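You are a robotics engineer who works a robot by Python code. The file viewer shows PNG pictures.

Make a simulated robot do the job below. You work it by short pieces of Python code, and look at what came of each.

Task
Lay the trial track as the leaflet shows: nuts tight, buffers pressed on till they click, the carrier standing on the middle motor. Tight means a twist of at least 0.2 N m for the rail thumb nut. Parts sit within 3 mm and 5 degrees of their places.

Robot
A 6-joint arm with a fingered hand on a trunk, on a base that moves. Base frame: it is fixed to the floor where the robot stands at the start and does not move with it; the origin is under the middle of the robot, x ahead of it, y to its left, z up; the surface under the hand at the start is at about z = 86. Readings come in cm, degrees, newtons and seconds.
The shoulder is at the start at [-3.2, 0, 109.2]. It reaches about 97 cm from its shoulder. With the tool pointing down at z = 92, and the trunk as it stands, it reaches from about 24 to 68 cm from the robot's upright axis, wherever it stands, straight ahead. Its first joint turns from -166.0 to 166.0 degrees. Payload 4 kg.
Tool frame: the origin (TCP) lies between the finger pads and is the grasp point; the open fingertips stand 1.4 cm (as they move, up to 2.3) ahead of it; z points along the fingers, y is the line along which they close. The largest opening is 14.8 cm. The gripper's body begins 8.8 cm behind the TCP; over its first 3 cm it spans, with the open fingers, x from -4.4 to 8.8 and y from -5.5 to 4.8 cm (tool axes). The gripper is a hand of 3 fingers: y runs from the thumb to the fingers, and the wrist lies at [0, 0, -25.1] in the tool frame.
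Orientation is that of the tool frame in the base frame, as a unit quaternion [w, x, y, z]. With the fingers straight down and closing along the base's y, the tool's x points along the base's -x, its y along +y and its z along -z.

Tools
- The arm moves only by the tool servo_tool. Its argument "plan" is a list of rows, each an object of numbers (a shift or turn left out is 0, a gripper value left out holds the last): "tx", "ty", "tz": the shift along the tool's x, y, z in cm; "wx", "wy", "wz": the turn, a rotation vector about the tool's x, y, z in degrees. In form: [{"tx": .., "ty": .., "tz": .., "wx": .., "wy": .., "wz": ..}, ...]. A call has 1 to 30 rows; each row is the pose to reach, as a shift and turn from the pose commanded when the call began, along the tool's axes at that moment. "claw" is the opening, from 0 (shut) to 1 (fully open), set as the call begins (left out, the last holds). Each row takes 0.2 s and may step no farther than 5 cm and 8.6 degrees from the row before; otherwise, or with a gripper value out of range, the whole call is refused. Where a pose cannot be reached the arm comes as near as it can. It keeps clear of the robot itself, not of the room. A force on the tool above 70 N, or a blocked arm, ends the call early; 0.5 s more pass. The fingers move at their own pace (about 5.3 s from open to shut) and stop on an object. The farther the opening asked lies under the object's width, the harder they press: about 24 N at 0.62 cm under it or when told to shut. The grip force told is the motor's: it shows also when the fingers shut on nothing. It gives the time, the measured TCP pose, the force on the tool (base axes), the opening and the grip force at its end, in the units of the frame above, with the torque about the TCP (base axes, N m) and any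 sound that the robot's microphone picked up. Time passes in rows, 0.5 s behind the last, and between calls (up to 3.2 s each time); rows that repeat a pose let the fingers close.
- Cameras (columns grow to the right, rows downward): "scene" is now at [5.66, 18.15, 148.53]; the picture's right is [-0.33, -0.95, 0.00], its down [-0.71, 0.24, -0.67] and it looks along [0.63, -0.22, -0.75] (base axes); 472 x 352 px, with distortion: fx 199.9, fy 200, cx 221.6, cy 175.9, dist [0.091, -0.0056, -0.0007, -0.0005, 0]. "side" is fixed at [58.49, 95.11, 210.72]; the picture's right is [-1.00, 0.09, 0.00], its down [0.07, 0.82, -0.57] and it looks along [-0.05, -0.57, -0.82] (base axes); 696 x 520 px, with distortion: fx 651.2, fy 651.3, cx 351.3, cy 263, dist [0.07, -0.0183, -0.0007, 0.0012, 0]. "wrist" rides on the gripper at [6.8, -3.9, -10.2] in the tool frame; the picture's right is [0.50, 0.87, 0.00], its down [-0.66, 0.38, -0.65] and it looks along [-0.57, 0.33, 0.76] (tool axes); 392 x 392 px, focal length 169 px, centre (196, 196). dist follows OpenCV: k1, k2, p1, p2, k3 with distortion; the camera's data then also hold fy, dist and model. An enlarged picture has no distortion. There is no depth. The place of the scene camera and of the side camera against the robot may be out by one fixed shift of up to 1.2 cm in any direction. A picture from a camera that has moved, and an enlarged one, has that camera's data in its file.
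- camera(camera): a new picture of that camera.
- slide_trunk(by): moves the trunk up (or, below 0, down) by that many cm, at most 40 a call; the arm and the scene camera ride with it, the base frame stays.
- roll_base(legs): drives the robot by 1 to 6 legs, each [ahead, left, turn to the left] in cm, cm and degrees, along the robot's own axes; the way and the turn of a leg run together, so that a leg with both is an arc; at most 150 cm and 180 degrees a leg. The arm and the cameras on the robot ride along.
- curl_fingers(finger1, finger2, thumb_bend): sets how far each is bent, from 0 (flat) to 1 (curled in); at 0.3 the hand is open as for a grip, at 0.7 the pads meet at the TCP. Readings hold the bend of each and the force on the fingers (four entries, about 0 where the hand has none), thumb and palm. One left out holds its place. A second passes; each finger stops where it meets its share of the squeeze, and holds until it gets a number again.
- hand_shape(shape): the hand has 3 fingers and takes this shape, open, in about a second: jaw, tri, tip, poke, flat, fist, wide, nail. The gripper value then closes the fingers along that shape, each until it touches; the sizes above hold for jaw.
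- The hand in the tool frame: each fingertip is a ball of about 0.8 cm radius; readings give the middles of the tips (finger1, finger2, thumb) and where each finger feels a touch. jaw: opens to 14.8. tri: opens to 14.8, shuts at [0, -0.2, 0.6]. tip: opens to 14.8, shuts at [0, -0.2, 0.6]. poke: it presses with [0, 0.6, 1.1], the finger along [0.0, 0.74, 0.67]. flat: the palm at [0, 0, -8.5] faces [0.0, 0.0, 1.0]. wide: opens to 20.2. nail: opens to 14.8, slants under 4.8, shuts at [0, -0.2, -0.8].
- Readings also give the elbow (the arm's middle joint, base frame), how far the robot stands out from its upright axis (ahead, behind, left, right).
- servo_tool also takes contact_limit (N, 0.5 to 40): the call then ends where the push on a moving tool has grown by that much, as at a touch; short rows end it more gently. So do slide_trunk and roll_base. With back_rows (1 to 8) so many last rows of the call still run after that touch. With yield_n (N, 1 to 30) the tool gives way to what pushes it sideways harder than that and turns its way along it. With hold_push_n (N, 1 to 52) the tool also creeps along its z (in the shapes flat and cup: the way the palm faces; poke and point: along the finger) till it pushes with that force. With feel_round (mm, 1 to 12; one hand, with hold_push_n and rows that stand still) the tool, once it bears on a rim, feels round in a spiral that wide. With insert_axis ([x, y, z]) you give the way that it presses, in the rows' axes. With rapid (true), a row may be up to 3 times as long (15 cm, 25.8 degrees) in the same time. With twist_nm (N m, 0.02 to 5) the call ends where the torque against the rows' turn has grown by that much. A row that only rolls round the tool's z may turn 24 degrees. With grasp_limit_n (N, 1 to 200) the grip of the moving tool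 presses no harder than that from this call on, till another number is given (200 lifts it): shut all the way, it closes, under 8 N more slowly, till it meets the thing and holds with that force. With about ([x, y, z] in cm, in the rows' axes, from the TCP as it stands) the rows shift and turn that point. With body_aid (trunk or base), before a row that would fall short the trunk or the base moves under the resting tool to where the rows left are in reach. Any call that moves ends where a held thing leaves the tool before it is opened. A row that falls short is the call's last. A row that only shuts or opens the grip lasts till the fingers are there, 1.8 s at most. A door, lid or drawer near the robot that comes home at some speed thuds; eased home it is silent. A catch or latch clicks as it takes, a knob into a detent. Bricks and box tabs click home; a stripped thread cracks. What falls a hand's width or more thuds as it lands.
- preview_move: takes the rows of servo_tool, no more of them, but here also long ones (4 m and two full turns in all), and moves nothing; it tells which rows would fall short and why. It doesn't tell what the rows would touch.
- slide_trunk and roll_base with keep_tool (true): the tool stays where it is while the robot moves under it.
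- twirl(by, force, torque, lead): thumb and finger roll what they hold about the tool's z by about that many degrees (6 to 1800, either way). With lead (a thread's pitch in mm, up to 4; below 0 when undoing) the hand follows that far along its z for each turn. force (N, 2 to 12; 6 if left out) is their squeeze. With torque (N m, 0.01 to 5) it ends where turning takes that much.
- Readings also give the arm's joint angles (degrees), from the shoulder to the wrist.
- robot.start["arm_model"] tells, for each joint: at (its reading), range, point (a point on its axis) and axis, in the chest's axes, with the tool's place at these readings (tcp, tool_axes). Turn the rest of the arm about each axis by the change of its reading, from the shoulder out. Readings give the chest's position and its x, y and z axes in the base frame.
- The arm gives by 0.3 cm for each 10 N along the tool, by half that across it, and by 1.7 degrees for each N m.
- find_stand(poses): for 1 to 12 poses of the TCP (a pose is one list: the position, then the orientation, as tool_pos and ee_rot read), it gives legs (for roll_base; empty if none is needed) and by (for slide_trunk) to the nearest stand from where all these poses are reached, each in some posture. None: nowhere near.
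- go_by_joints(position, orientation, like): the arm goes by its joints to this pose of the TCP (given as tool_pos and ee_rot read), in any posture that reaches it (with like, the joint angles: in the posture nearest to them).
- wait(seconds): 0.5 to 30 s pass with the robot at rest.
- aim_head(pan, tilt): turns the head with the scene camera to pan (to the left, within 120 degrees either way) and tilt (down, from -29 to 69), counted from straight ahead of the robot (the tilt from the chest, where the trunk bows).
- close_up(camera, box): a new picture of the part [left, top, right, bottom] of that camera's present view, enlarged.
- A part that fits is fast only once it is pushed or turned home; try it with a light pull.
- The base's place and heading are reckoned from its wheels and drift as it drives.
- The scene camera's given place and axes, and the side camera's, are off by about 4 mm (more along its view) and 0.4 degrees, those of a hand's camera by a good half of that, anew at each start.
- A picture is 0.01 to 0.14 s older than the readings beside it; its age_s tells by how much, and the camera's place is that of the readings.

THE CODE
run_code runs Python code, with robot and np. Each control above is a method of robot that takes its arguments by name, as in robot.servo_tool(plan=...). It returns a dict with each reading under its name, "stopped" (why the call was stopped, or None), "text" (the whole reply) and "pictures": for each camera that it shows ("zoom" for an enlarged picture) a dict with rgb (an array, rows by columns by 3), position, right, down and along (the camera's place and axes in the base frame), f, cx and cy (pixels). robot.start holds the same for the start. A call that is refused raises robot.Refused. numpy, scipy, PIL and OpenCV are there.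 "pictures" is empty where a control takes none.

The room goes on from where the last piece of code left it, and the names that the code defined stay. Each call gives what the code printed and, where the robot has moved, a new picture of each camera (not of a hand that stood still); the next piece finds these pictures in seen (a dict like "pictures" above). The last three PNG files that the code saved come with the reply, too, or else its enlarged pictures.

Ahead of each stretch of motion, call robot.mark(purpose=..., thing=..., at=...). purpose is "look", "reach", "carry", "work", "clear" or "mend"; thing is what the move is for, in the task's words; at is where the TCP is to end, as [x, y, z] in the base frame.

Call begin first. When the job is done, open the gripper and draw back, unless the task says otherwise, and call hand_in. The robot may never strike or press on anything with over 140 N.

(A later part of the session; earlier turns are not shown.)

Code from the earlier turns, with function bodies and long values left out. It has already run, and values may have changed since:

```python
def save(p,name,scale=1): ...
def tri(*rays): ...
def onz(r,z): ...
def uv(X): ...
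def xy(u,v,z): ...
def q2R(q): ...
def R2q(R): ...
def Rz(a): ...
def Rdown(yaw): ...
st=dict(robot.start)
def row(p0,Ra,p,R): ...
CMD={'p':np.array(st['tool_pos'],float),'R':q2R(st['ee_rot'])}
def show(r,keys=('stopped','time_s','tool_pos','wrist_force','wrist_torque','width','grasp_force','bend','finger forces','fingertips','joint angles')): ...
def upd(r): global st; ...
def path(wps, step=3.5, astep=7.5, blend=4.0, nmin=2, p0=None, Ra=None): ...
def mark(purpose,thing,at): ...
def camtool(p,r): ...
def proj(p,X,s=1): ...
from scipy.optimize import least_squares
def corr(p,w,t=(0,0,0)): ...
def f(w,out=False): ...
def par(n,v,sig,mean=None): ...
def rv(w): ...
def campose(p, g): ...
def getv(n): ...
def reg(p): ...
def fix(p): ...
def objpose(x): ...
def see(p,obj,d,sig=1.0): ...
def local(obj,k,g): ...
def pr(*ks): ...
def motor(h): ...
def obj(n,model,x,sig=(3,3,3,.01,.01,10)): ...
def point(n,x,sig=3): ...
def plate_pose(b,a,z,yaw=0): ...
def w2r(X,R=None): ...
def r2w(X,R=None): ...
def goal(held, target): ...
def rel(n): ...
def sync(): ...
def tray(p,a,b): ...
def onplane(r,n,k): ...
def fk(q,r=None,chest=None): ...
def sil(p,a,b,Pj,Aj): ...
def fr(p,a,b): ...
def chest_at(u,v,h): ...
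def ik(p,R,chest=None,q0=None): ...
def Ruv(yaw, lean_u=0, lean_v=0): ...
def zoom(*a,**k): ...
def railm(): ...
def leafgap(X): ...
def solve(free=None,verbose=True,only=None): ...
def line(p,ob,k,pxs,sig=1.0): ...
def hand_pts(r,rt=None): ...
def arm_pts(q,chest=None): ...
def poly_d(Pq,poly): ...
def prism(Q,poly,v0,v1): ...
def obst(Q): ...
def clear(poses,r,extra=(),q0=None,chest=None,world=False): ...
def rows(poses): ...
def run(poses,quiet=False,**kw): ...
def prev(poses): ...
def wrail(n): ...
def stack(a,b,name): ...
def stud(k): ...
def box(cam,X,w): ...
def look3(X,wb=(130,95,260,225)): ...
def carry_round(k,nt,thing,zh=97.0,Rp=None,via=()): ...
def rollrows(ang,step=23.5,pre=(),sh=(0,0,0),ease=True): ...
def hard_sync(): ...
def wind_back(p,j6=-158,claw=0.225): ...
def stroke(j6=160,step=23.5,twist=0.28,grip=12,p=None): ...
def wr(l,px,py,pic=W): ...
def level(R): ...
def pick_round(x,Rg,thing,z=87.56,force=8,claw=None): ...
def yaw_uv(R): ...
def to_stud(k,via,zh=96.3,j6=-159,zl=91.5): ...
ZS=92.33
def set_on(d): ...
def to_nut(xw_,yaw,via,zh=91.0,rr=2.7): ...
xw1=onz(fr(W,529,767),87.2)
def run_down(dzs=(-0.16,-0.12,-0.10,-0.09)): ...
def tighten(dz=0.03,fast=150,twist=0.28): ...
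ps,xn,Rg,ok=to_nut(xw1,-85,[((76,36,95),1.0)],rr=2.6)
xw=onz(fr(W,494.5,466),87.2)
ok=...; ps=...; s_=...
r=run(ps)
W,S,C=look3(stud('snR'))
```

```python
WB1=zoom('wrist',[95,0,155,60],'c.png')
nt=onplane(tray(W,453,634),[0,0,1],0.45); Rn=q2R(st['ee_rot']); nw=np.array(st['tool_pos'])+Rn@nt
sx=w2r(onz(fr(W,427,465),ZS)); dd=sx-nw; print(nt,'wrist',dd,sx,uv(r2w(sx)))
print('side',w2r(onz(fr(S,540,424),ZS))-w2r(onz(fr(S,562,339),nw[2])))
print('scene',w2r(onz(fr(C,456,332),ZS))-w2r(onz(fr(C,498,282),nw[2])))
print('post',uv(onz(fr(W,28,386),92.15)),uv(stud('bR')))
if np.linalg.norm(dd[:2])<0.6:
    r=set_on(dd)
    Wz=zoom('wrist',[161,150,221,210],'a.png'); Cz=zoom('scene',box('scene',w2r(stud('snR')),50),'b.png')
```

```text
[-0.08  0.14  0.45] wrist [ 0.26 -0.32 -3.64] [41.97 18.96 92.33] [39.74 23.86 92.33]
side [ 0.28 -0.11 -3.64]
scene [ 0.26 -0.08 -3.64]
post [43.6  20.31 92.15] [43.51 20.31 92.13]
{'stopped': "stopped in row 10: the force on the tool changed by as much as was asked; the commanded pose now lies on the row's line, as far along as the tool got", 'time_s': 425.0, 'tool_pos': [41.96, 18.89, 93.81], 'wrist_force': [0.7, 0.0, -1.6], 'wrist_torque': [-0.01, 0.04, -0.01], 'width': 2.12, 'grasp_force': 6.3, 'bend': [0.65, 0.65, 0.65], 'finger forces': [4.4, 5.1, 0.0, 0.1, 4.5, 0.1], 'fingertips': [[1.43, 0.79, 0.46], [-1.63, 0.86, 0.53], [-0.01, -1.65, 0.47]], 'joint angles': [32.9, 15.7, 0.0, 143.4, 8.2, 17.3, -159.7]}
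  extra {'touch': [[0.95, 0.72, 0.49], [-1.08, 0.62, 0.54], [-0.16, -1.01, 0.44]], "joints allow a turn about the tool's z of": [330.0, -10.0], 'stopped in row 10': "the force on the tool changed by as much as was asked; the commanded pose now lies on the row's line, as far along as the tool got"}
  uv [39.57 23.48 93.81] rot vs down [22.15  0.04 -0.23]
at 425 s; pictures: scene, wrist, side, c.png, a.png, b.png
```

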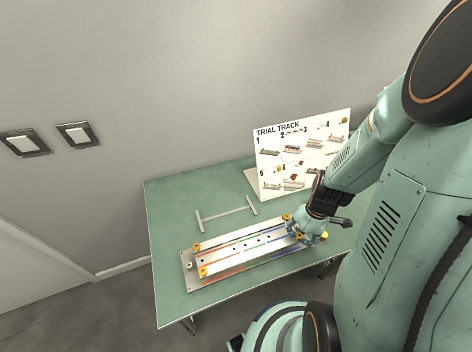

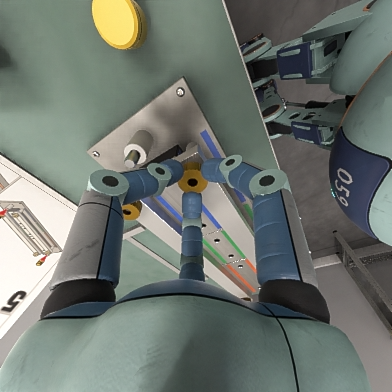

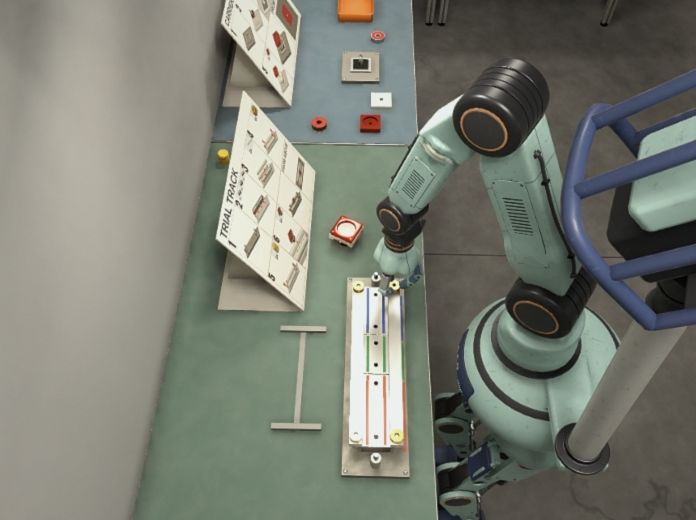

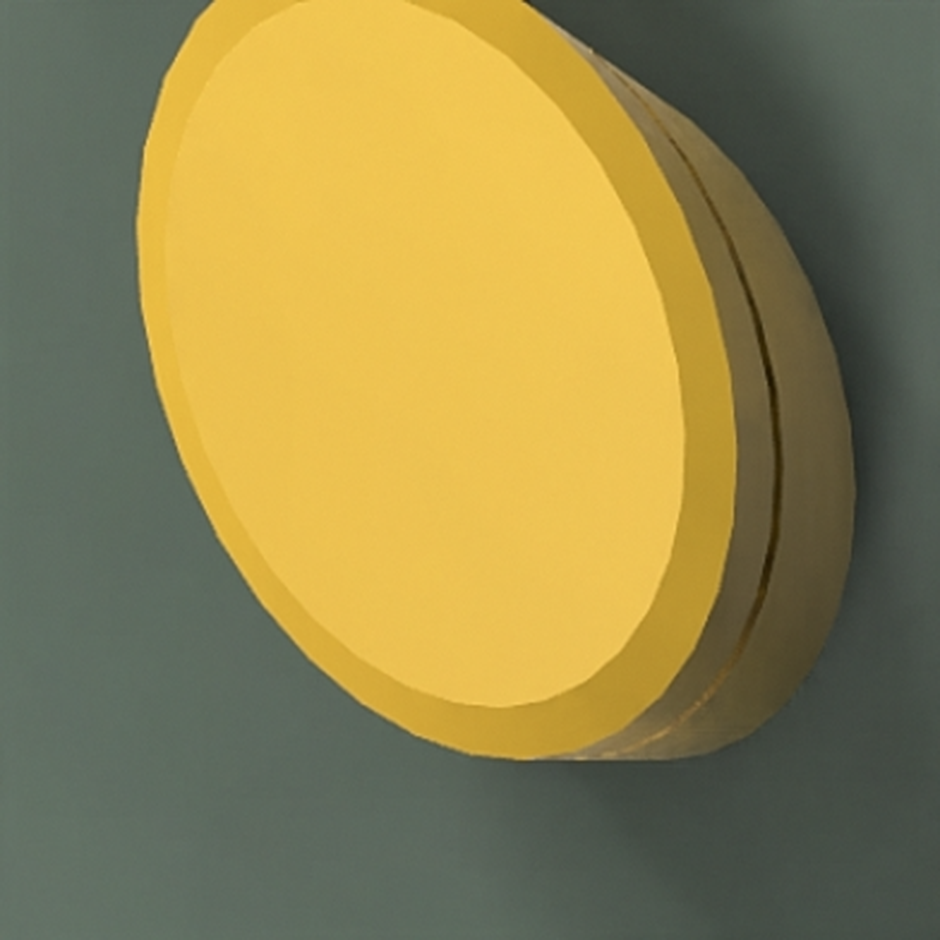

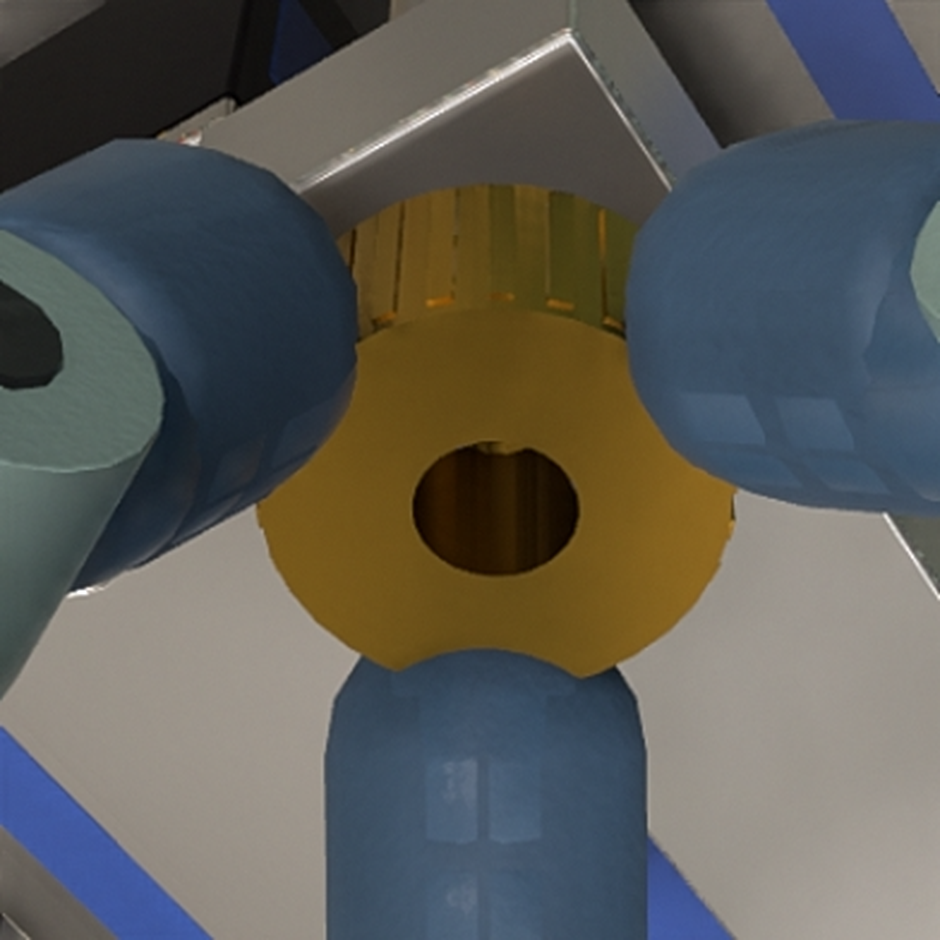

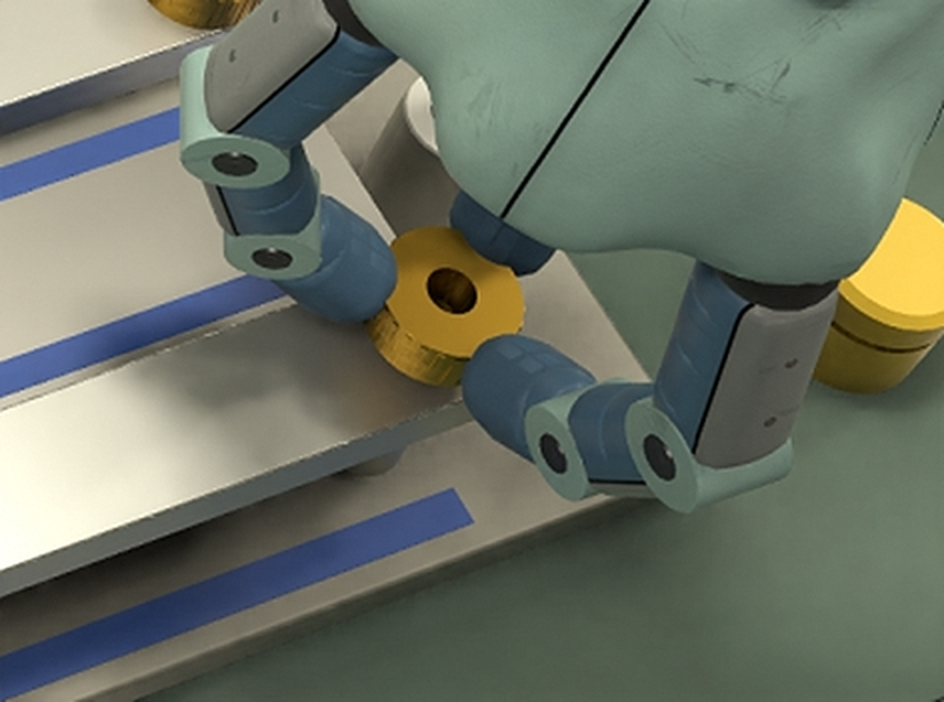

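```python
hard_sync(); dxy=CMD['R']@np.array([-0.05,0.11,0])
mark('work','rail thumb nut',np.r_[CMD['p'][:2],93.2])
for i,dz in enumerate((-0.22,-0.11,-0.09,-0.06)):
    r=stroke(step=23.5,twist=0.2,grip=11)
    if r['stopped'] or np.linalg.norm(r['wrist_force'])>9: print('CHECK'); break
    r=wind_back(CMD['p']+np.r_[dxy[:2]*(i==0),dz],claw=0.22)
    if r['stopped']: print('CHECK'); break
Wz=zoom('wrist',[161,150,221,210],'a.png'); Cz=zoom('scene',box('scene',w2r(stud('snR')),50),'b.png')
```

```text
{'stopped': None, 'time_s': 428.6, 'tool_pos': [42.08, 18.72, 93.65], 'wrist_force': [0.7, -0.7, -3.4], 'wrist_torque': [0.0, -0.02, 0.0], 'width': 2.0, 'grasp_force': 11.2, 'bend': [0.66, 0.65, 0.65], 'finger forces': [7.8, 9.3, 0.1, 0.0, 8.8, 0.1], 'fingertips': [[1.35, 0.81, 0.51], [-1.56, 0.79, 0.49], [0.03, -1.6, 0.62]], 'joint angles': [32.9, 16.0, 0.0, 143.2, 8.0, 17.4, 160.3]}
  extra {'touch': [[0.92, 0.71, 0.5], [-1.14, 0.59, 0.47], [-0.12, -1.12, 0.6]], "joints allow a turn about the tool's z of": [10.0, -330.0]}
  uv [39.71 23.33 93.65] rot vs down [62.26  0.16 -0.04]
{'stopped': None, 'time_s': 433.1, 'tool_pos': [42.03, 18.98, 93.49], 'wrist_force': [-0.1, 0.2, -1.0], 'wrist_torque': [0.01, 0.0, -0.02], 'width': 3.34, 'grasp_force': 0.1, 'bend': [0.61, 0.61, 0.61], 'finger forces': [0.0, 0.0, 0.1, 0.0, 0.0, 0.0], 'fingertips': [[2.1, 1.19, 0.69], [-2.07, 1.19, 0.61], [0.02, -2.38, 0.54]], 'joint angles': [32.5, 16.1, 0.0, 143.4, 7.3, 16.9, -157.3]}
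  extra {"joints allow a turn about the tool's z of": [330.0, -10.0]}
  uv [39.63 23.58 93.49] rot vs down [21.09 -0.13  0.09]
{'stopped': None, 'time_s': 438.1, 'tool_pos': [41.98, 18.9, 93.52], 'wrist_force': [0.0, 0.1, -3.1], 'wrist_torque': [0.02, -0.02, 0.04], 'width': 2.0, 'grasp_force': 11.4, 'bend': [0.66, 0.65, 0.65], 'finger forces': [8.2, 10.4, 0.0, 0.1, 8.7, 0.0], 'fingertips': [[1.36, 0.87, 0.52], [-1.53, 0.83, 0.6], [-0.04, -1.73, 0.6]], 'joint angles': [32.7, 16.2, 0.0, 143.5, 8.4, 16.7, 158.9]}
  extra {'touch': [[0.9, 0.64, 0.49], [-1.07, 0.61, 0.6], [-0.09, -1.19, 0.61]], "joints allow a turn about the tool's z of": [10.0, -330.0]}
  uv [39.59 23.5  93.52] rot vs down [63.44 -0.07 -0.32]
{'stopped': None, 'time_s': 443.1, 'tool_pos': [41.94, 18.95, 93.51], 'wrist_force': [-0.2, 0.3, 0.2], 'wrist_torque': [0.01, 0.02, 0.0], 'width': 3.28, 'grasp_force': 0.1, 'bend': [0.61, 0.61, 0.61], 'finger forces': [0.0, 0.1, 0.0, 0.0, 0.1, 0.0], 'fingertips': [[2.07, 1.25, 0.55], [-2.1, 1.14, 0.59], [0.03, -2.32, 0.64]], 'joint angles': [32.7, 16.3, 0.0, 143.3, 8.3, 17.0, -157.8]}
  extra {"joints allow a turn about the tool's z of": [330.0, -10.0]}
  uv [39.55 23.54 93.51] rot vs down [20.28  0.02 -0.11]
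{'stopped': None, 'time_s': 447.6, 'tool_pos': [41.87, 18.94, 93.38], 'wrist_force': [-0.2, -0.1, 0.3], 'wrist_torque': [0.03, 0.02, 0.0], 'width': 1.98, 'grasp_force': 7.7, 'bend': [0.66, 0.65, 0.64], 'finger forces': [5.9, 8.6, 0.1, 0.0, 6.8, 0.0], 'fingertips': [[1.45, 0.89, 0.45], [-1.52, 0.74, 0.54], [0.06, -1.72, 0.56]], 'joint angles': [32.7, 16.4, 0.0, 143.4, 8.2, 16.7, 160.1]}
  extra {'touch': [[0.9, 0.71, 0.54], [-1.11, 0.55, 0.56], [-0.2, -1.19, 0.65]], "joints allow a turn about the tool's z of": [10.0, -330.0]}
  uv [39.48 23.52 93.38] rot vs down [62.52 -0.04 -0.16]
{'stopped': None, 'time_s': 452.1, 'tool_pos': [41.82, 18.93, 93.37], 'wrist_force': [-0.3, 0.1, -0.7], 'wrist_torque': [0.01, 0.03, 0.01], 'width': 3.23, 'grasp_force': 0.0, 'bend': [0.61, 0.61, 0.61], 'finger forces': [0.0, 0.1, 0.0, 0.1, 0.1, 0.0], 'fingertips': [[2.15, 1.17, 0.63], [-2.08, 1.19, 0.63], [-0.01, -2.43, 0.58]], 'joint angles': [32.7, 16.4, 0.0, 143.4, 7.8, 16.7, -157.8]}
  extra {"joints allow a turn about the tool's z of": [330.0, -10.0]}
  uv [39.43 23.51 93.37] rot vs down [20.73  0.    0.  ]
{'stopped': None, 'time_s': 456.6, 'tool_pos': [41.92, 18.8, 93.3], 'wrist_force': [1.1, -1.0, -0.8], 'wrist_torque': [-0.02, 0.01, 0.02], 'width': 1.85, 'grasp_force': 8.0, 'bend': [0.66, 0.65, 0.65], 'finger forces': [6.7, 8.4, 0.0, 0.1, 6.9, 0.0], 'fingertips': [[1.47, 0.81, 0.65], [-1.58, 0.87, 0.62], [-0.03, -1.81, 0.66]], 'joint angles': [32.9, 16.5, 0.0, 143.7, 8.9, 16.1, 158.9]}
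  extra {'touch': [[0.88, 0.63, 0.61], [-1.08, 0.6, 0.57], [-0.2, -1.18, 0.63]], "joints allow a turn about the tool's z of": [10.0, -330.0]}
  uv [39.54 23.39 93.3 ] rot vs down [62.83 -0.11 -0.47]
{'stopped': None, 'time_s': 461.0, 'tool_pos': [41.96, 18.95, 93.3], 'wrist_force': [0.5, -0.2, -0.5], 'wrist_torque': [-0.04, 0.05, -0.02], 'width': 3.25, 'grasp_force': 0.0, 'bend': [0.61, 0.61, 0.61], 'finger forces': [0.0, 0.1, 0.1, 0.0, 0.0, 0.1], 'fingertips': [[2.07, 1.17, 0.56], [-2.14, 1.2, 0.57], [-0.02, -2.34, 0.53]], 'joint angles': [32.6, 16.6, 0.0, 143.5, 8.1, 16.4, -157.2]}
  extra {"joints allow a turn about the tool's z of": [330.0, -10.0]}
  uv [39.57 23.54 93.3 ] rot vs down [19.92 -0.11 -0.02]
at 461 s; pictures: scene, wrist, side, a.png, b.png
```

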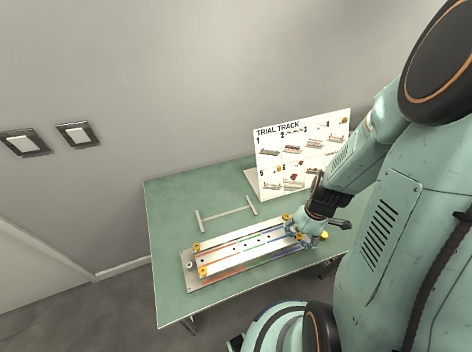

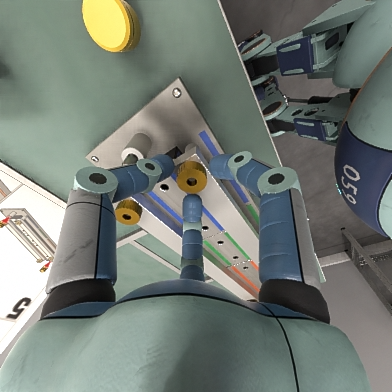

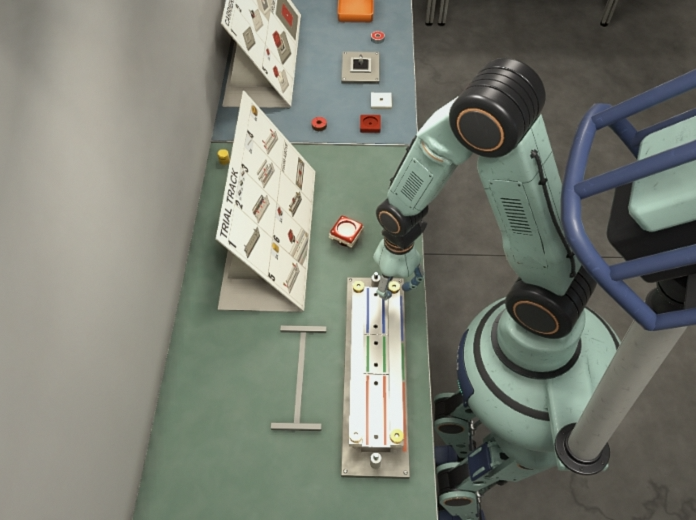

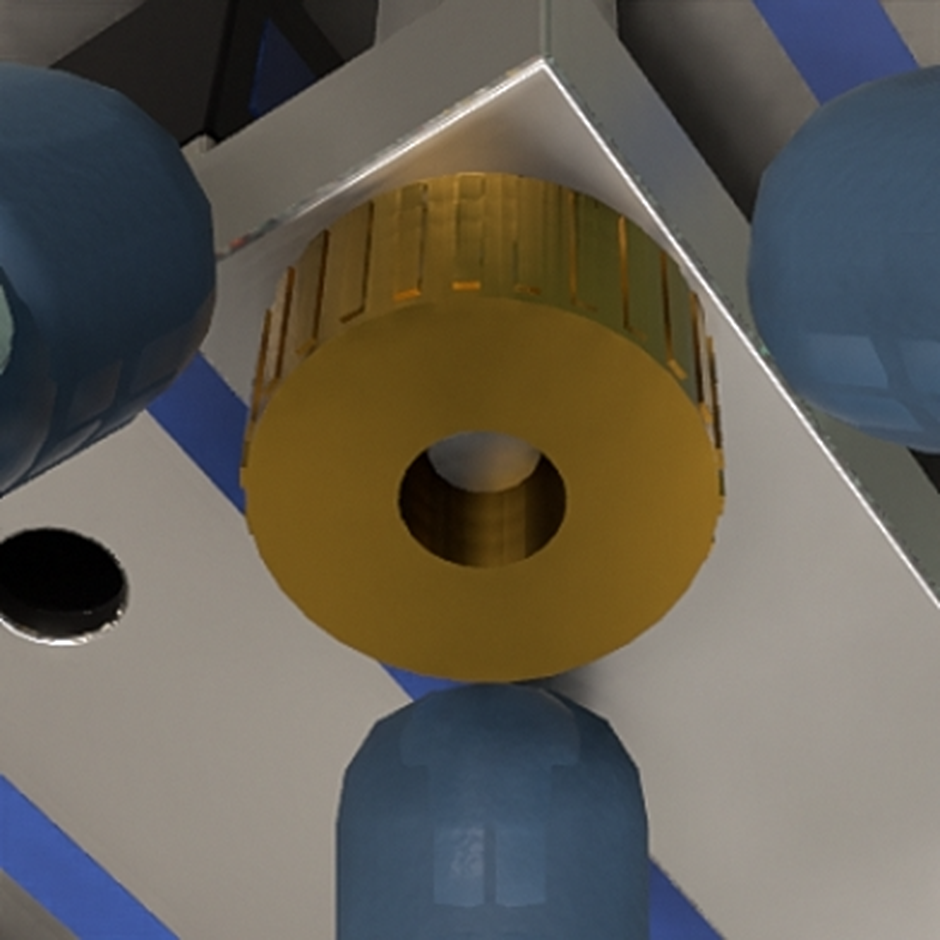

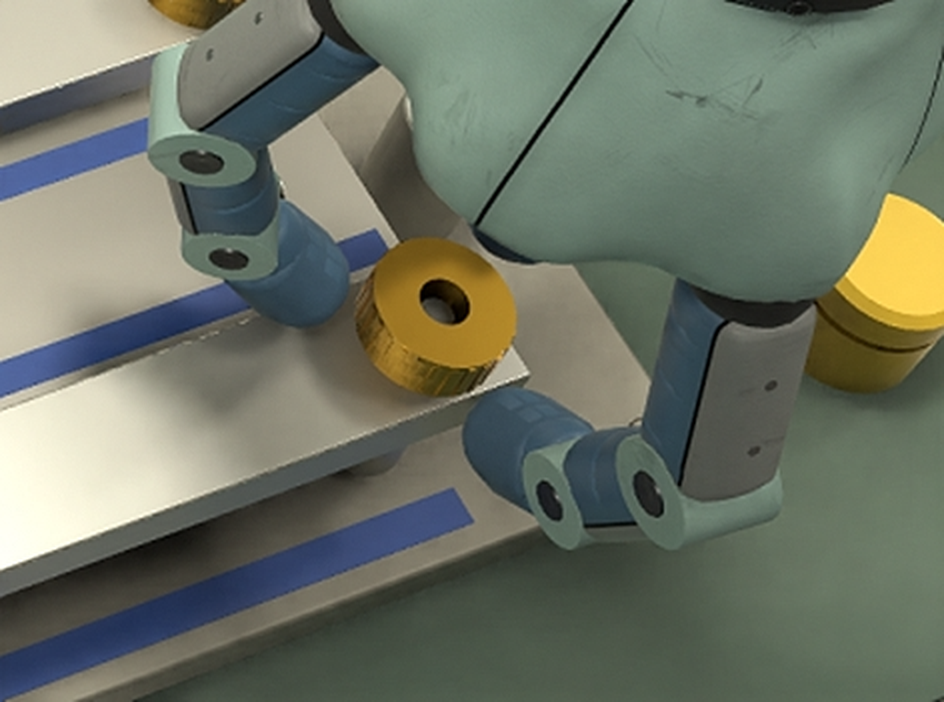

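```python
r=tighten(dz=-0.03,fast=180,twist=0.32)
Wz=zoom('wrist',[161,150,221,210],'a.png'); Cz=zoom('scene',box('scene',w2r(stud('snR')),50),'b.png')
```

```text
{'stopped': 'stopped in row 24: the torque grew by the amount asked; the commanded pose is now the measured one', 'time_s': 468.6, 'tool_pos': [42.14, 18.92, 93.12], 'wrist_force': [0.9, -0.3, -0.9], 'wrist_torque': [0.04, 0.01, 0.31], 'width': 1.84, 'grasp_force': 22.8, 'bend': [0.67, 0.65, 0.65], 'finger forces': [21.8, 25.5, 0.0, 0.0, 19.4, 0.0], 'fingertips': [[1.46, 0.63, 0.51], [-1.59, 1.03, 0.48], [-0.04, -1.49, 0.51]], 'joint angles': [32.5, 17.0, 0.0, 143.3, 8.6, 16.0, 87.1]}
  extra {'touch': [[0.87, 0.62, 0.45], [-1.08, 0.75, 0.48], [-0.09, -1.09, 0.54]], "joints allow a turn about the tool's z of": [80.0, -260.0], 'stopped in row 24': 'the torque grew by the amount asked; the commanded pose is now the measured one'}
  uv [39.75 23.53 93.12] rot vs down [135.33  -0.24  -0.27]
at 469 s; pictures: scene, wrist, side, a.png, b.png
```

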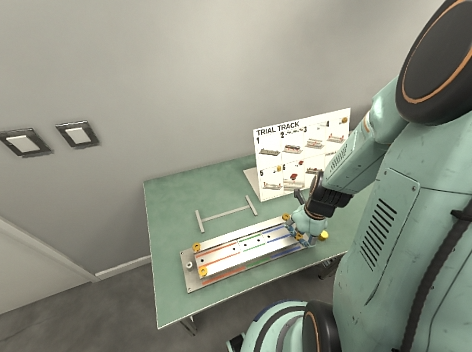

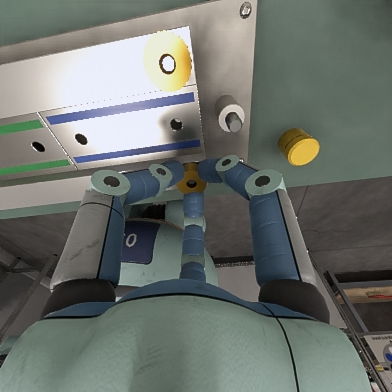

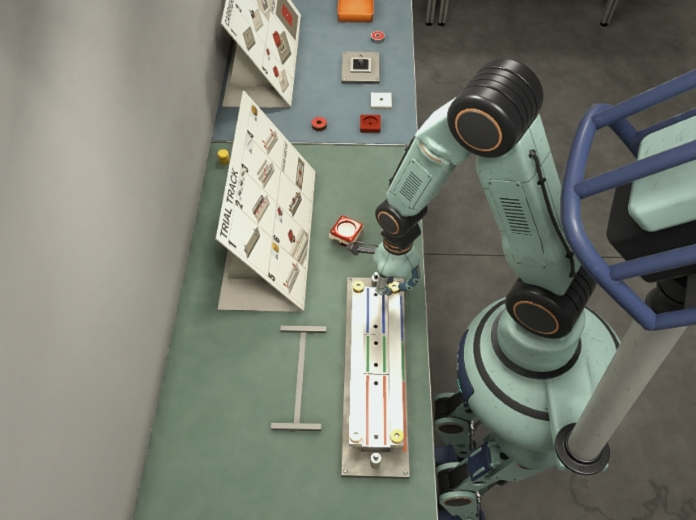

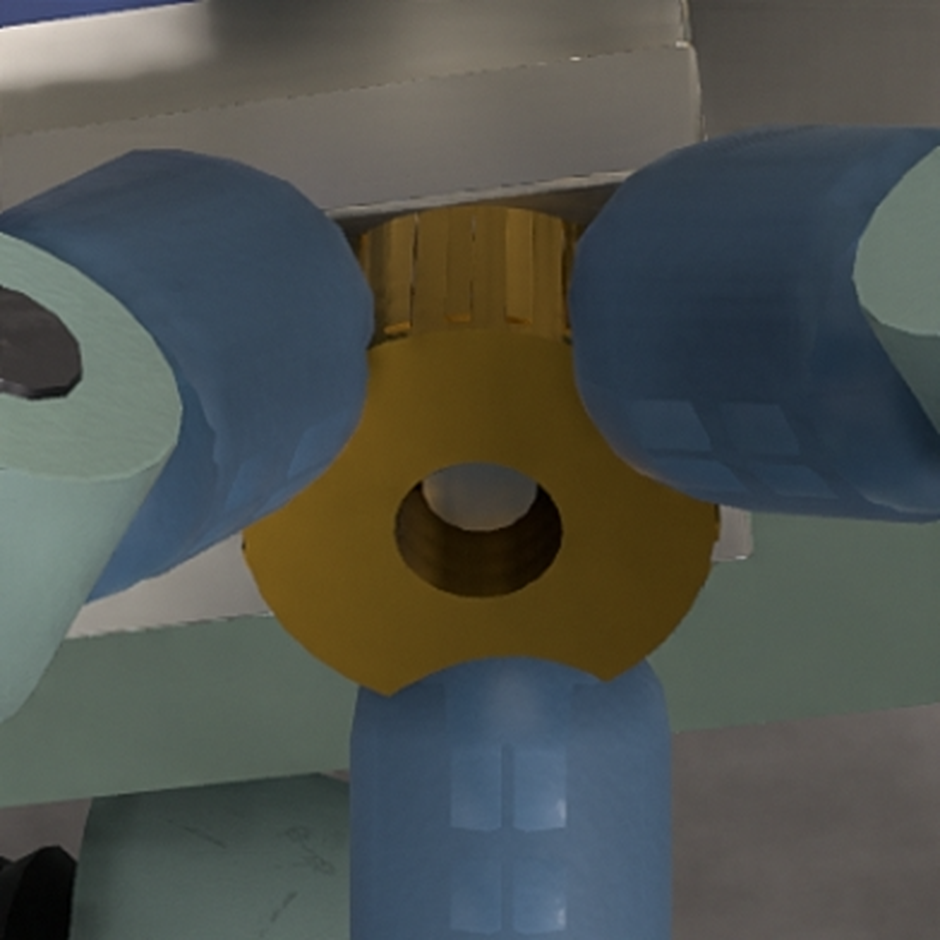

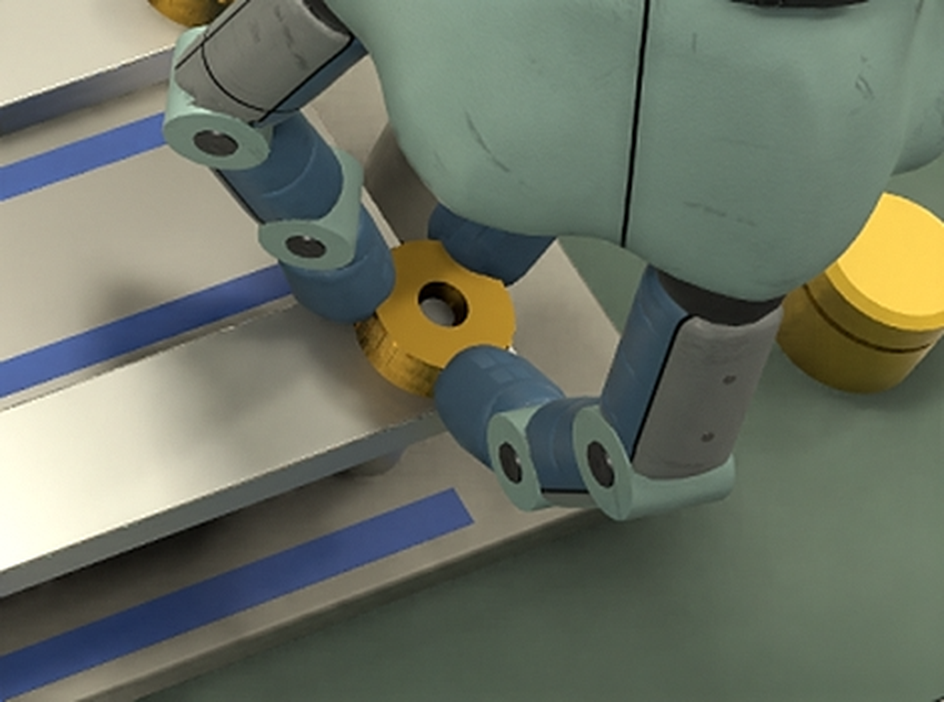

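```python
WB2=zoom('wrist',[268,117,328,177],'a.png')
WP=zoom('wrist',[205,88,255,138],'b.png')
Lf=zoom('side',[245,185,325,305],'c.png')
```

```text
at 469 s; pictures: a.png, b.png, c.png
```

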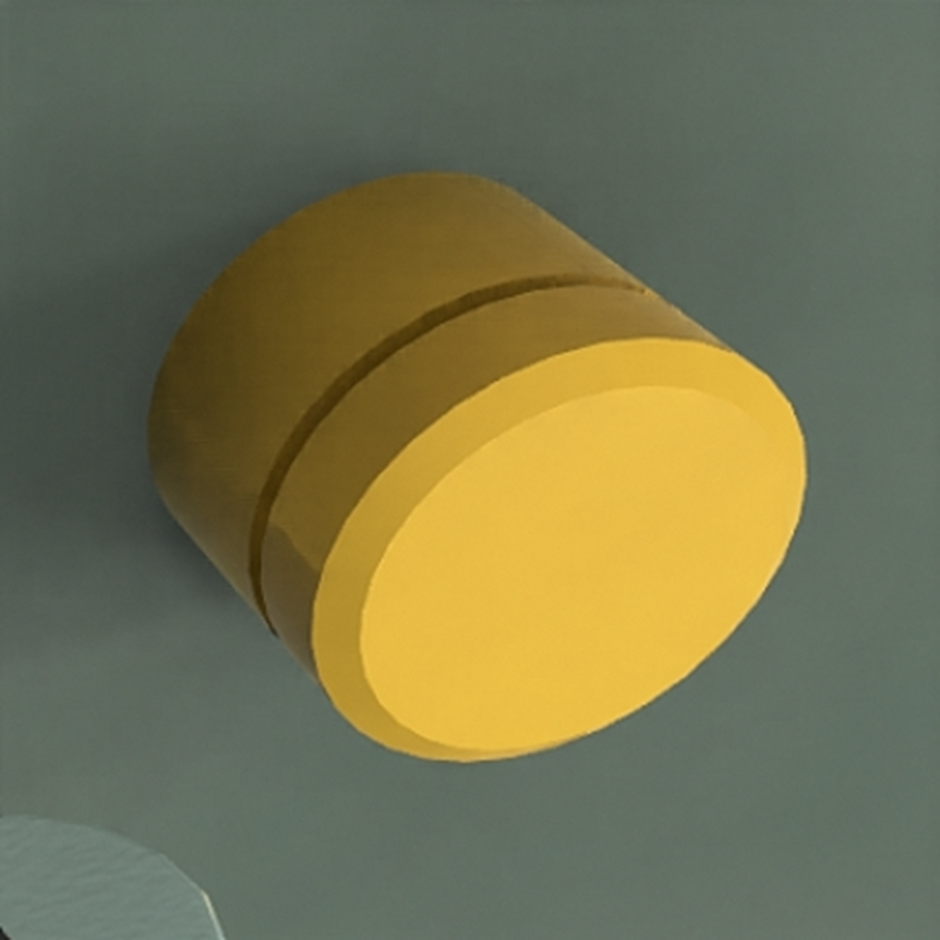

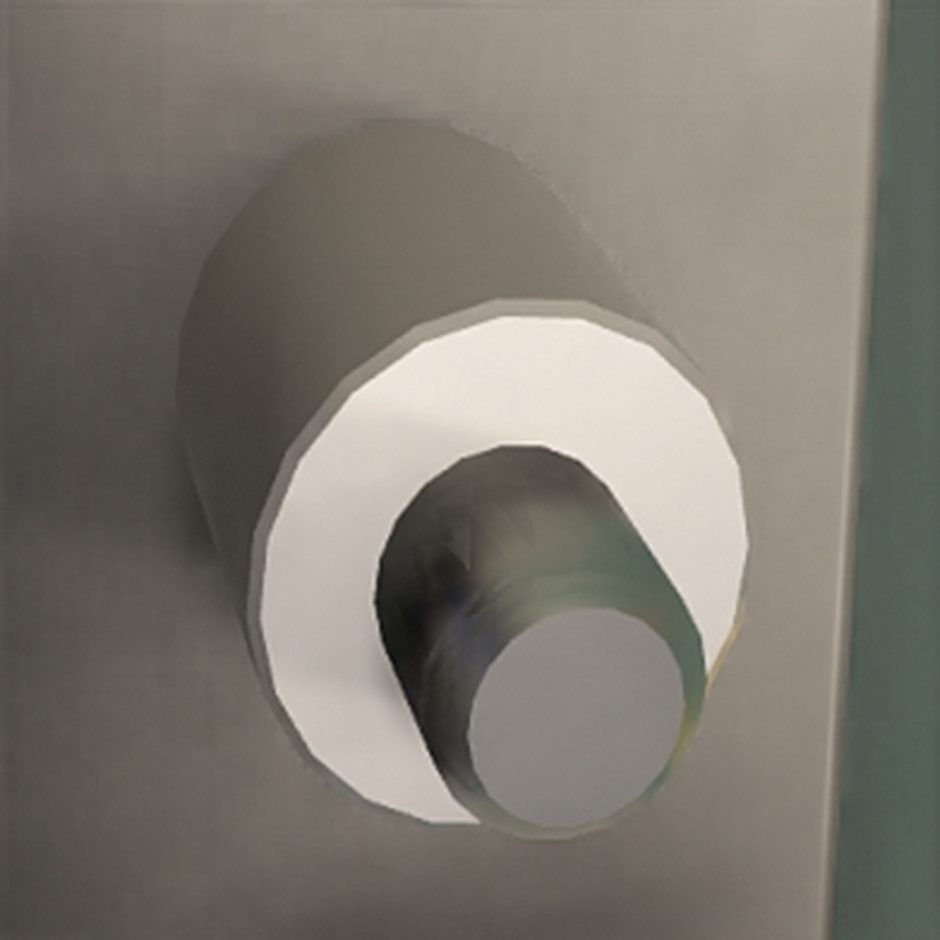

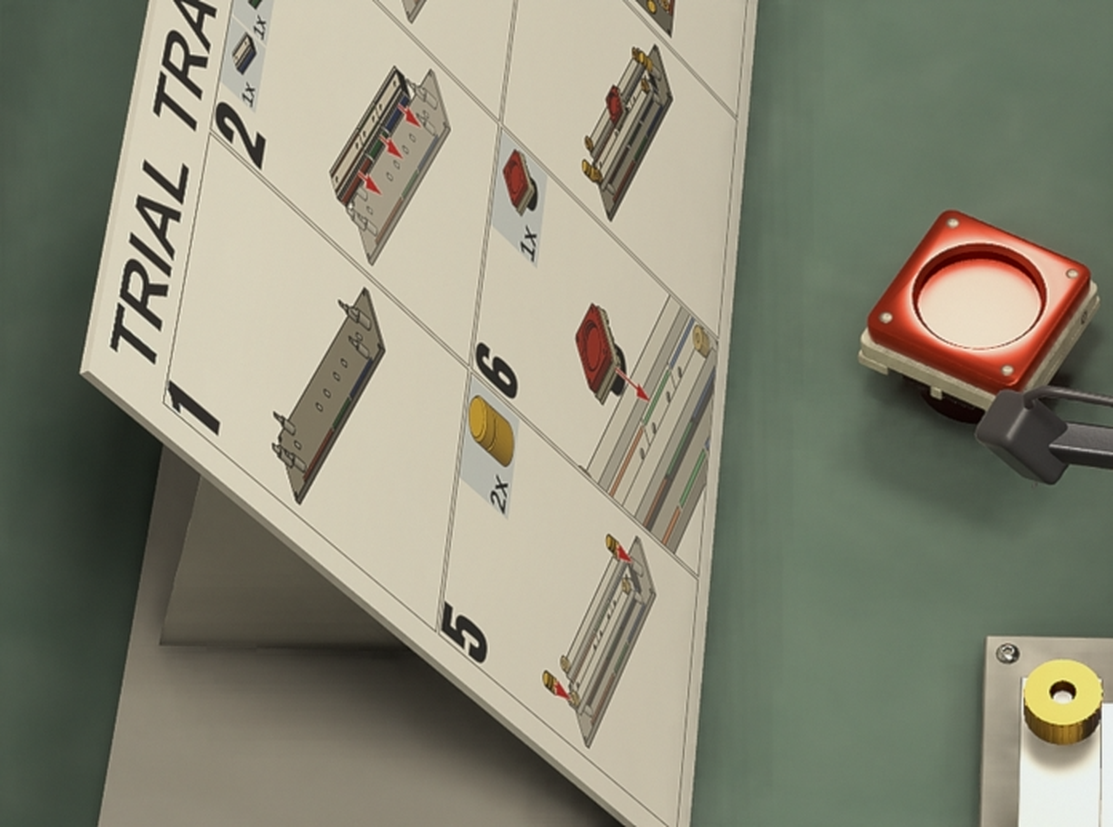

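```python
def circ(pic,pts,z,tool=False):
    P=np.array([(onplane(tray(pic,a,b),[0,0,1],z) if tool else onz(fr(pic,a,b),z))[:2] for a,b in pts])
    s=least_squares(lambda q:np.linalg.norm(P-q[:2],axis=1)-q[2],np.r_[P.mean(0),1.2]); return np.r_[s.x[:2],z],round(s.x[2],3),round(np.abs(s.fun).max(),3)
top2=[(360,640),(455,467),(650,386),(490,750),(700,657),(560,403),(400,715)]
top1=[(685,430),(500,707),(600,170),(500,40),(220,500),(166,240),(350,650),(640,610)]
for z in (88.5,88.7,88.9):
    a=circ(WB2,top2,z); b=circ(WB1,top1,z); print(z,uv(a[0]),a[1:],uv(b[0]),b[1:])
a=circ(WB2,[(148,430),(200,300),(300,210),(430,172),(160,490),(500,183)],86.0); print('bottom',uv(a[0]),a[1:])
a=circ(WB2,[(312,630),(345,520),(500,376),(660,338),(806,460),(470,762)],88.5); print('shoulder',uv(a[0]),a[1:])
for z in (92.0,92.2,92.4): 
    a=circ(WP,[(468,735),(590,607),(686,700),(560,827)],z); print('pin',uv(a[0]),a[1:])
for z in (90.1,90.3,90.5,90.7):
    a=circ(WP,[(260,620),(350,395),(540,317),(748,545),(430,822),(710,400)],z); print('shoulder',uv(a[0]),a[1:],circ(WP,[(376,600),(410,500),(520,444),(600,485)],z)[1])
xb=circ(WB1,top1,88.7)[0]; xbr=w2r(xb)
hard_sync(); y0=yaw_uv(CMD['R']); Rg=Ruv(180)
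ps=path([(np.r_[CMD['p'][:2],96],Ruv(y0+4)),(w2r(xy(39.2,16,95.5)),Ruv(174)),(np.r_[xbr[:2],92.3],Rg)],step=2.6,blend=2.5)
t_=prev(ps+[(np.r_[xbr[:2],88.3],Rg)]); print(t_,len(ps))
if t_.startswith('every'):
    mark('reach','buffer',np.r_[xbr[:2],88.4])
    r=run([(CMD['p'],CMD['R'])]+ps,claw=0.29); sync()
    W,S,C=look3(xb)
```

```text
88.5 [38.68 12.88 88.5 ] (np.float64(1.228), np.float64(0.023)) [39.1  13.14 88.5 ] (np.float64(1.226), np.float64(0.027))
88.7 [38.8  13.01 88.7 ] (np.float64(1.212), np.float64(0.023)) [39.05 13.18 88.7 ] (np.float64(1.213), np.float64(0.027))
88.9 [38.92 13.13 88.9 ] (np.float64(1.196), np.float64(0.022)) [39.01 13.23 88.9 ] (np.float64(1.199), np.float64(0.026))
bottom [38.97 13.18 86.  ] (np.float64(1.389), np.float64(0.007))
shoulder [38.8  13.01 88.5 ] (np.float64(1.43), np.float64(0.012))
pin [43.53 20.26 92.  ] (np.float64(0.387), np.float64(0.002))
pin [43.6 20.3 92.2] (np.float64(0.38), np.float64(0.002))
pin [43.67 20.34 92.4 ] (np.float64(0.373), np.float64(0.002))
shoulder [43.44 20.21 90.1 ] (np.float64(0.985), np.float64(0.009)) 0.499
shoulder [43.5  20.24 90.3 ] (np.float64(0.97), np.float64(0.009)) 0.492
shoulder [43.57 20.28 90.5 ] (np.float64(0.956), np.float64(0.009)) 0.485
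shoulder [43.63 20.31 90.7 ] (np.float64(0.941), np.float64(0.009)) 0.477
every row is in reach 9
{'stopped': None, 'time_s': 471.9, 'tool_pos': [39.94, 8.48, 92.35], 'wrist_force': [-0.5, -0.6, 0.4], 'wrist_torque': [0.02, -0.03, 0.0], 'width': 4.38, 'grasp_force': 0.1, 'bend': [0.58, 0.59, 0.58], 'finger forces': [0.0, 0.1, 0.0, 0.0, 0.0, 0.1], 'fingertips': [[2.58, 1.49, 0.5], [-2.5, 1.46, 0.52], [0.01, -2.87, 0.52]], 'joint angles': [47.9, 24.0, 0.0, 132.2, 9.8, 21.2, 33.1]}
  extra {"joints allow a turn about the tool's z of": [140.0, -200.0]}
  uv [38.73 12.91 92.35] rot vs down [172.89   0.21  -0.36]
at 472 s; pictures: scene, wrist, side, a.png, b.png, c.png
```

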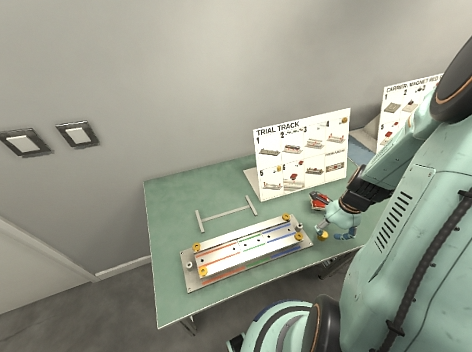

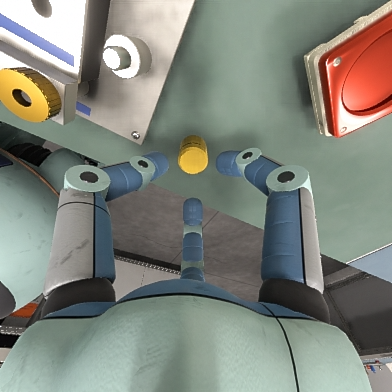

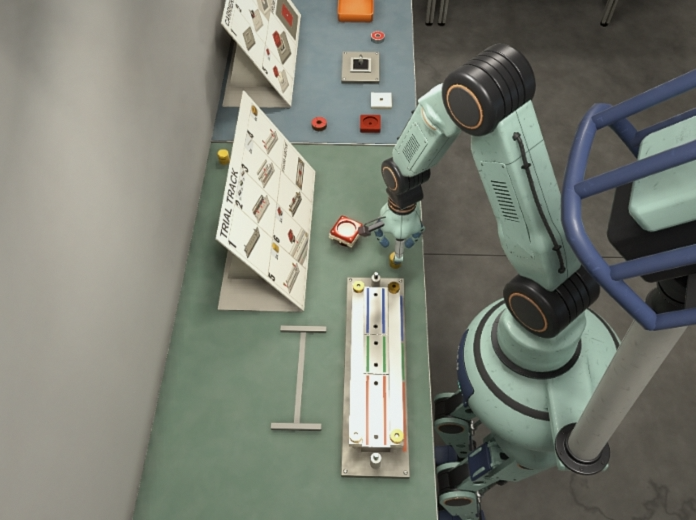

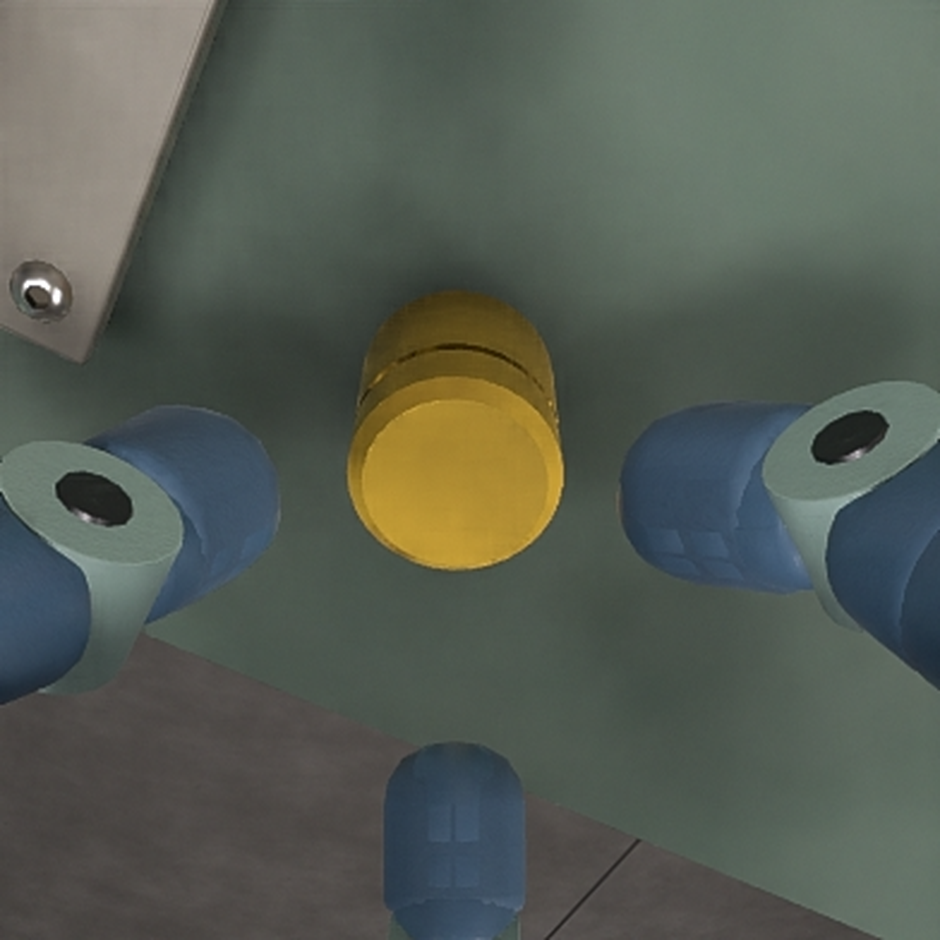

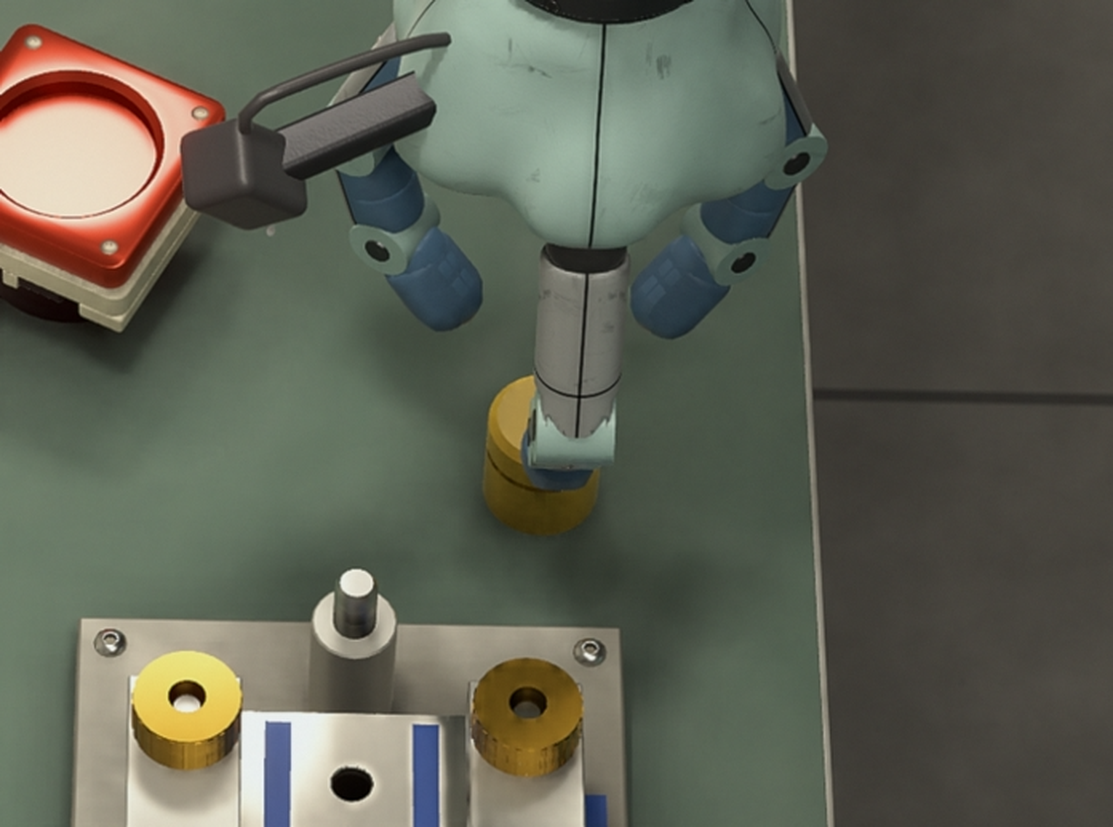

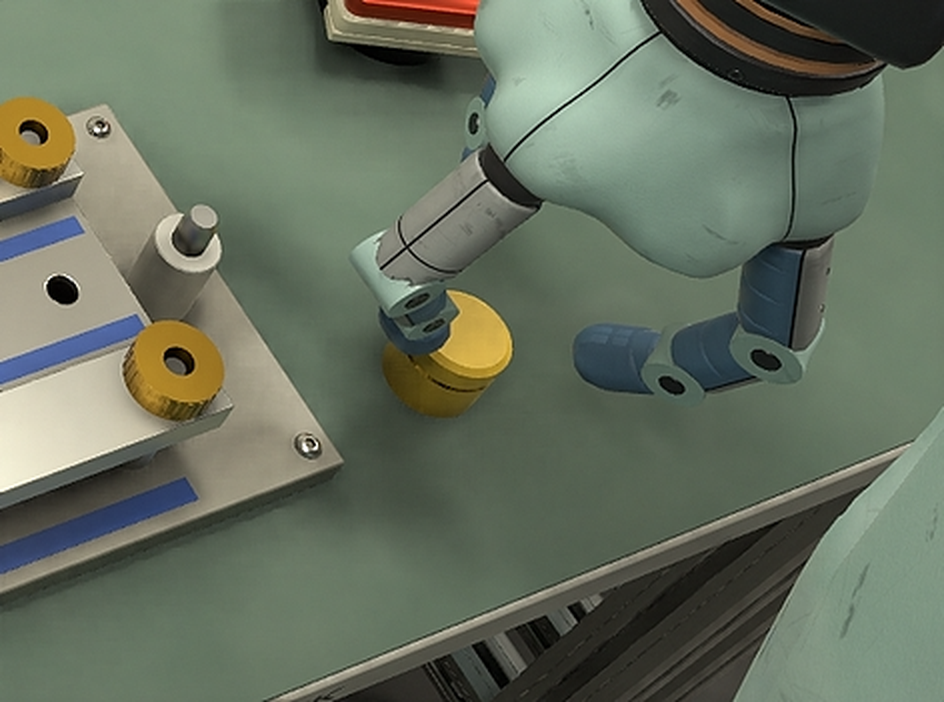

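```python
L6=zoom('scene',[279,166,311,196],'b.png'); L7=zoom('scene',[302,156,350,190],'c.png')
a=circ(W,[(361,485),(455,399),(548,485),(455,569),(390,424),(520,424)],89.0); print(uv(a[0]),a[1:])
r=pick_round(w2r(a[0]),Ruv(180),'buffer',z=88.45,force=14)
W=zoom('wrist',[130,95,260,225],'a.png')
```

```text
[39.08 13.18 89.  ] (np.float64(1.213), np.float64(0.019))
{'stopped': None, 'time_s': 474.1, 'tool_pos': [39.94, 8.41, 88.43], 'wrist_force': [-0.6, 0.0, -0.4], 'wrist_torque': [-0.02, 0.01, -0.01], 'width': 4.38, 'grasp_force': 0.0, 'bend': [0.58, 0.59, 0.58], 'finger forces': [0.0, 0.0, 0.0, 0.0, 0.0, 0.1], 'fingertips': [[2.58, 1.49, 0.5], [-2.5, 1.46, 0.52], [0.01, -2.87, 0.52]], 'joint angles': [47.1, 30.4, 0.0, 131.7, 10.4, 15.5, 32.6]}
  extra {"joints allow a turn about the tool's z of": [140.0, -200.0]}
  uv [38.74 12.84 88.43] rot vs down [173.35  -0.09   0.35]
{'stopped': None, 'time_s': 475.8, 'tool_pos': [39.94, 8.41, 88.44], 'wrist_force': [0.0, 0.5, -0.1], 'wrist_torque': [-0.02, -0.01, 0.01], 'width': 2.45, 'grasp_force': 9.7, 'bend': [0.63, 0.64, 0.64], 'finger forces': [7.9, 7.8, 0.0, 0.0, 8.1, 0.0], 'fingertips': [[1.92, 1.08, 0.56], [-1.64, 0.96, 0.56], [0.0, -1.59, 0.46]], 'joint angles': [47.1, 30.3, 0.0, 131.8, 10.5, 15.5, 32.5]}
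  extra {'mean force': [-0.02, -0.04, 0.05], 'touch': [[1.43, 0.77, 0.49], [-1.06, 0.85, 0.56], [-0.11, -1.18, 0.5]], "joints allow a turn about the tool's z of": [140.0, -200.0]}
  uv [38.74 12.84 88.44] rot vs down [173.35  -0.09   0.35]
at 476 s; pictures: scene, wrist, side, b.png, c.png, a.png
```

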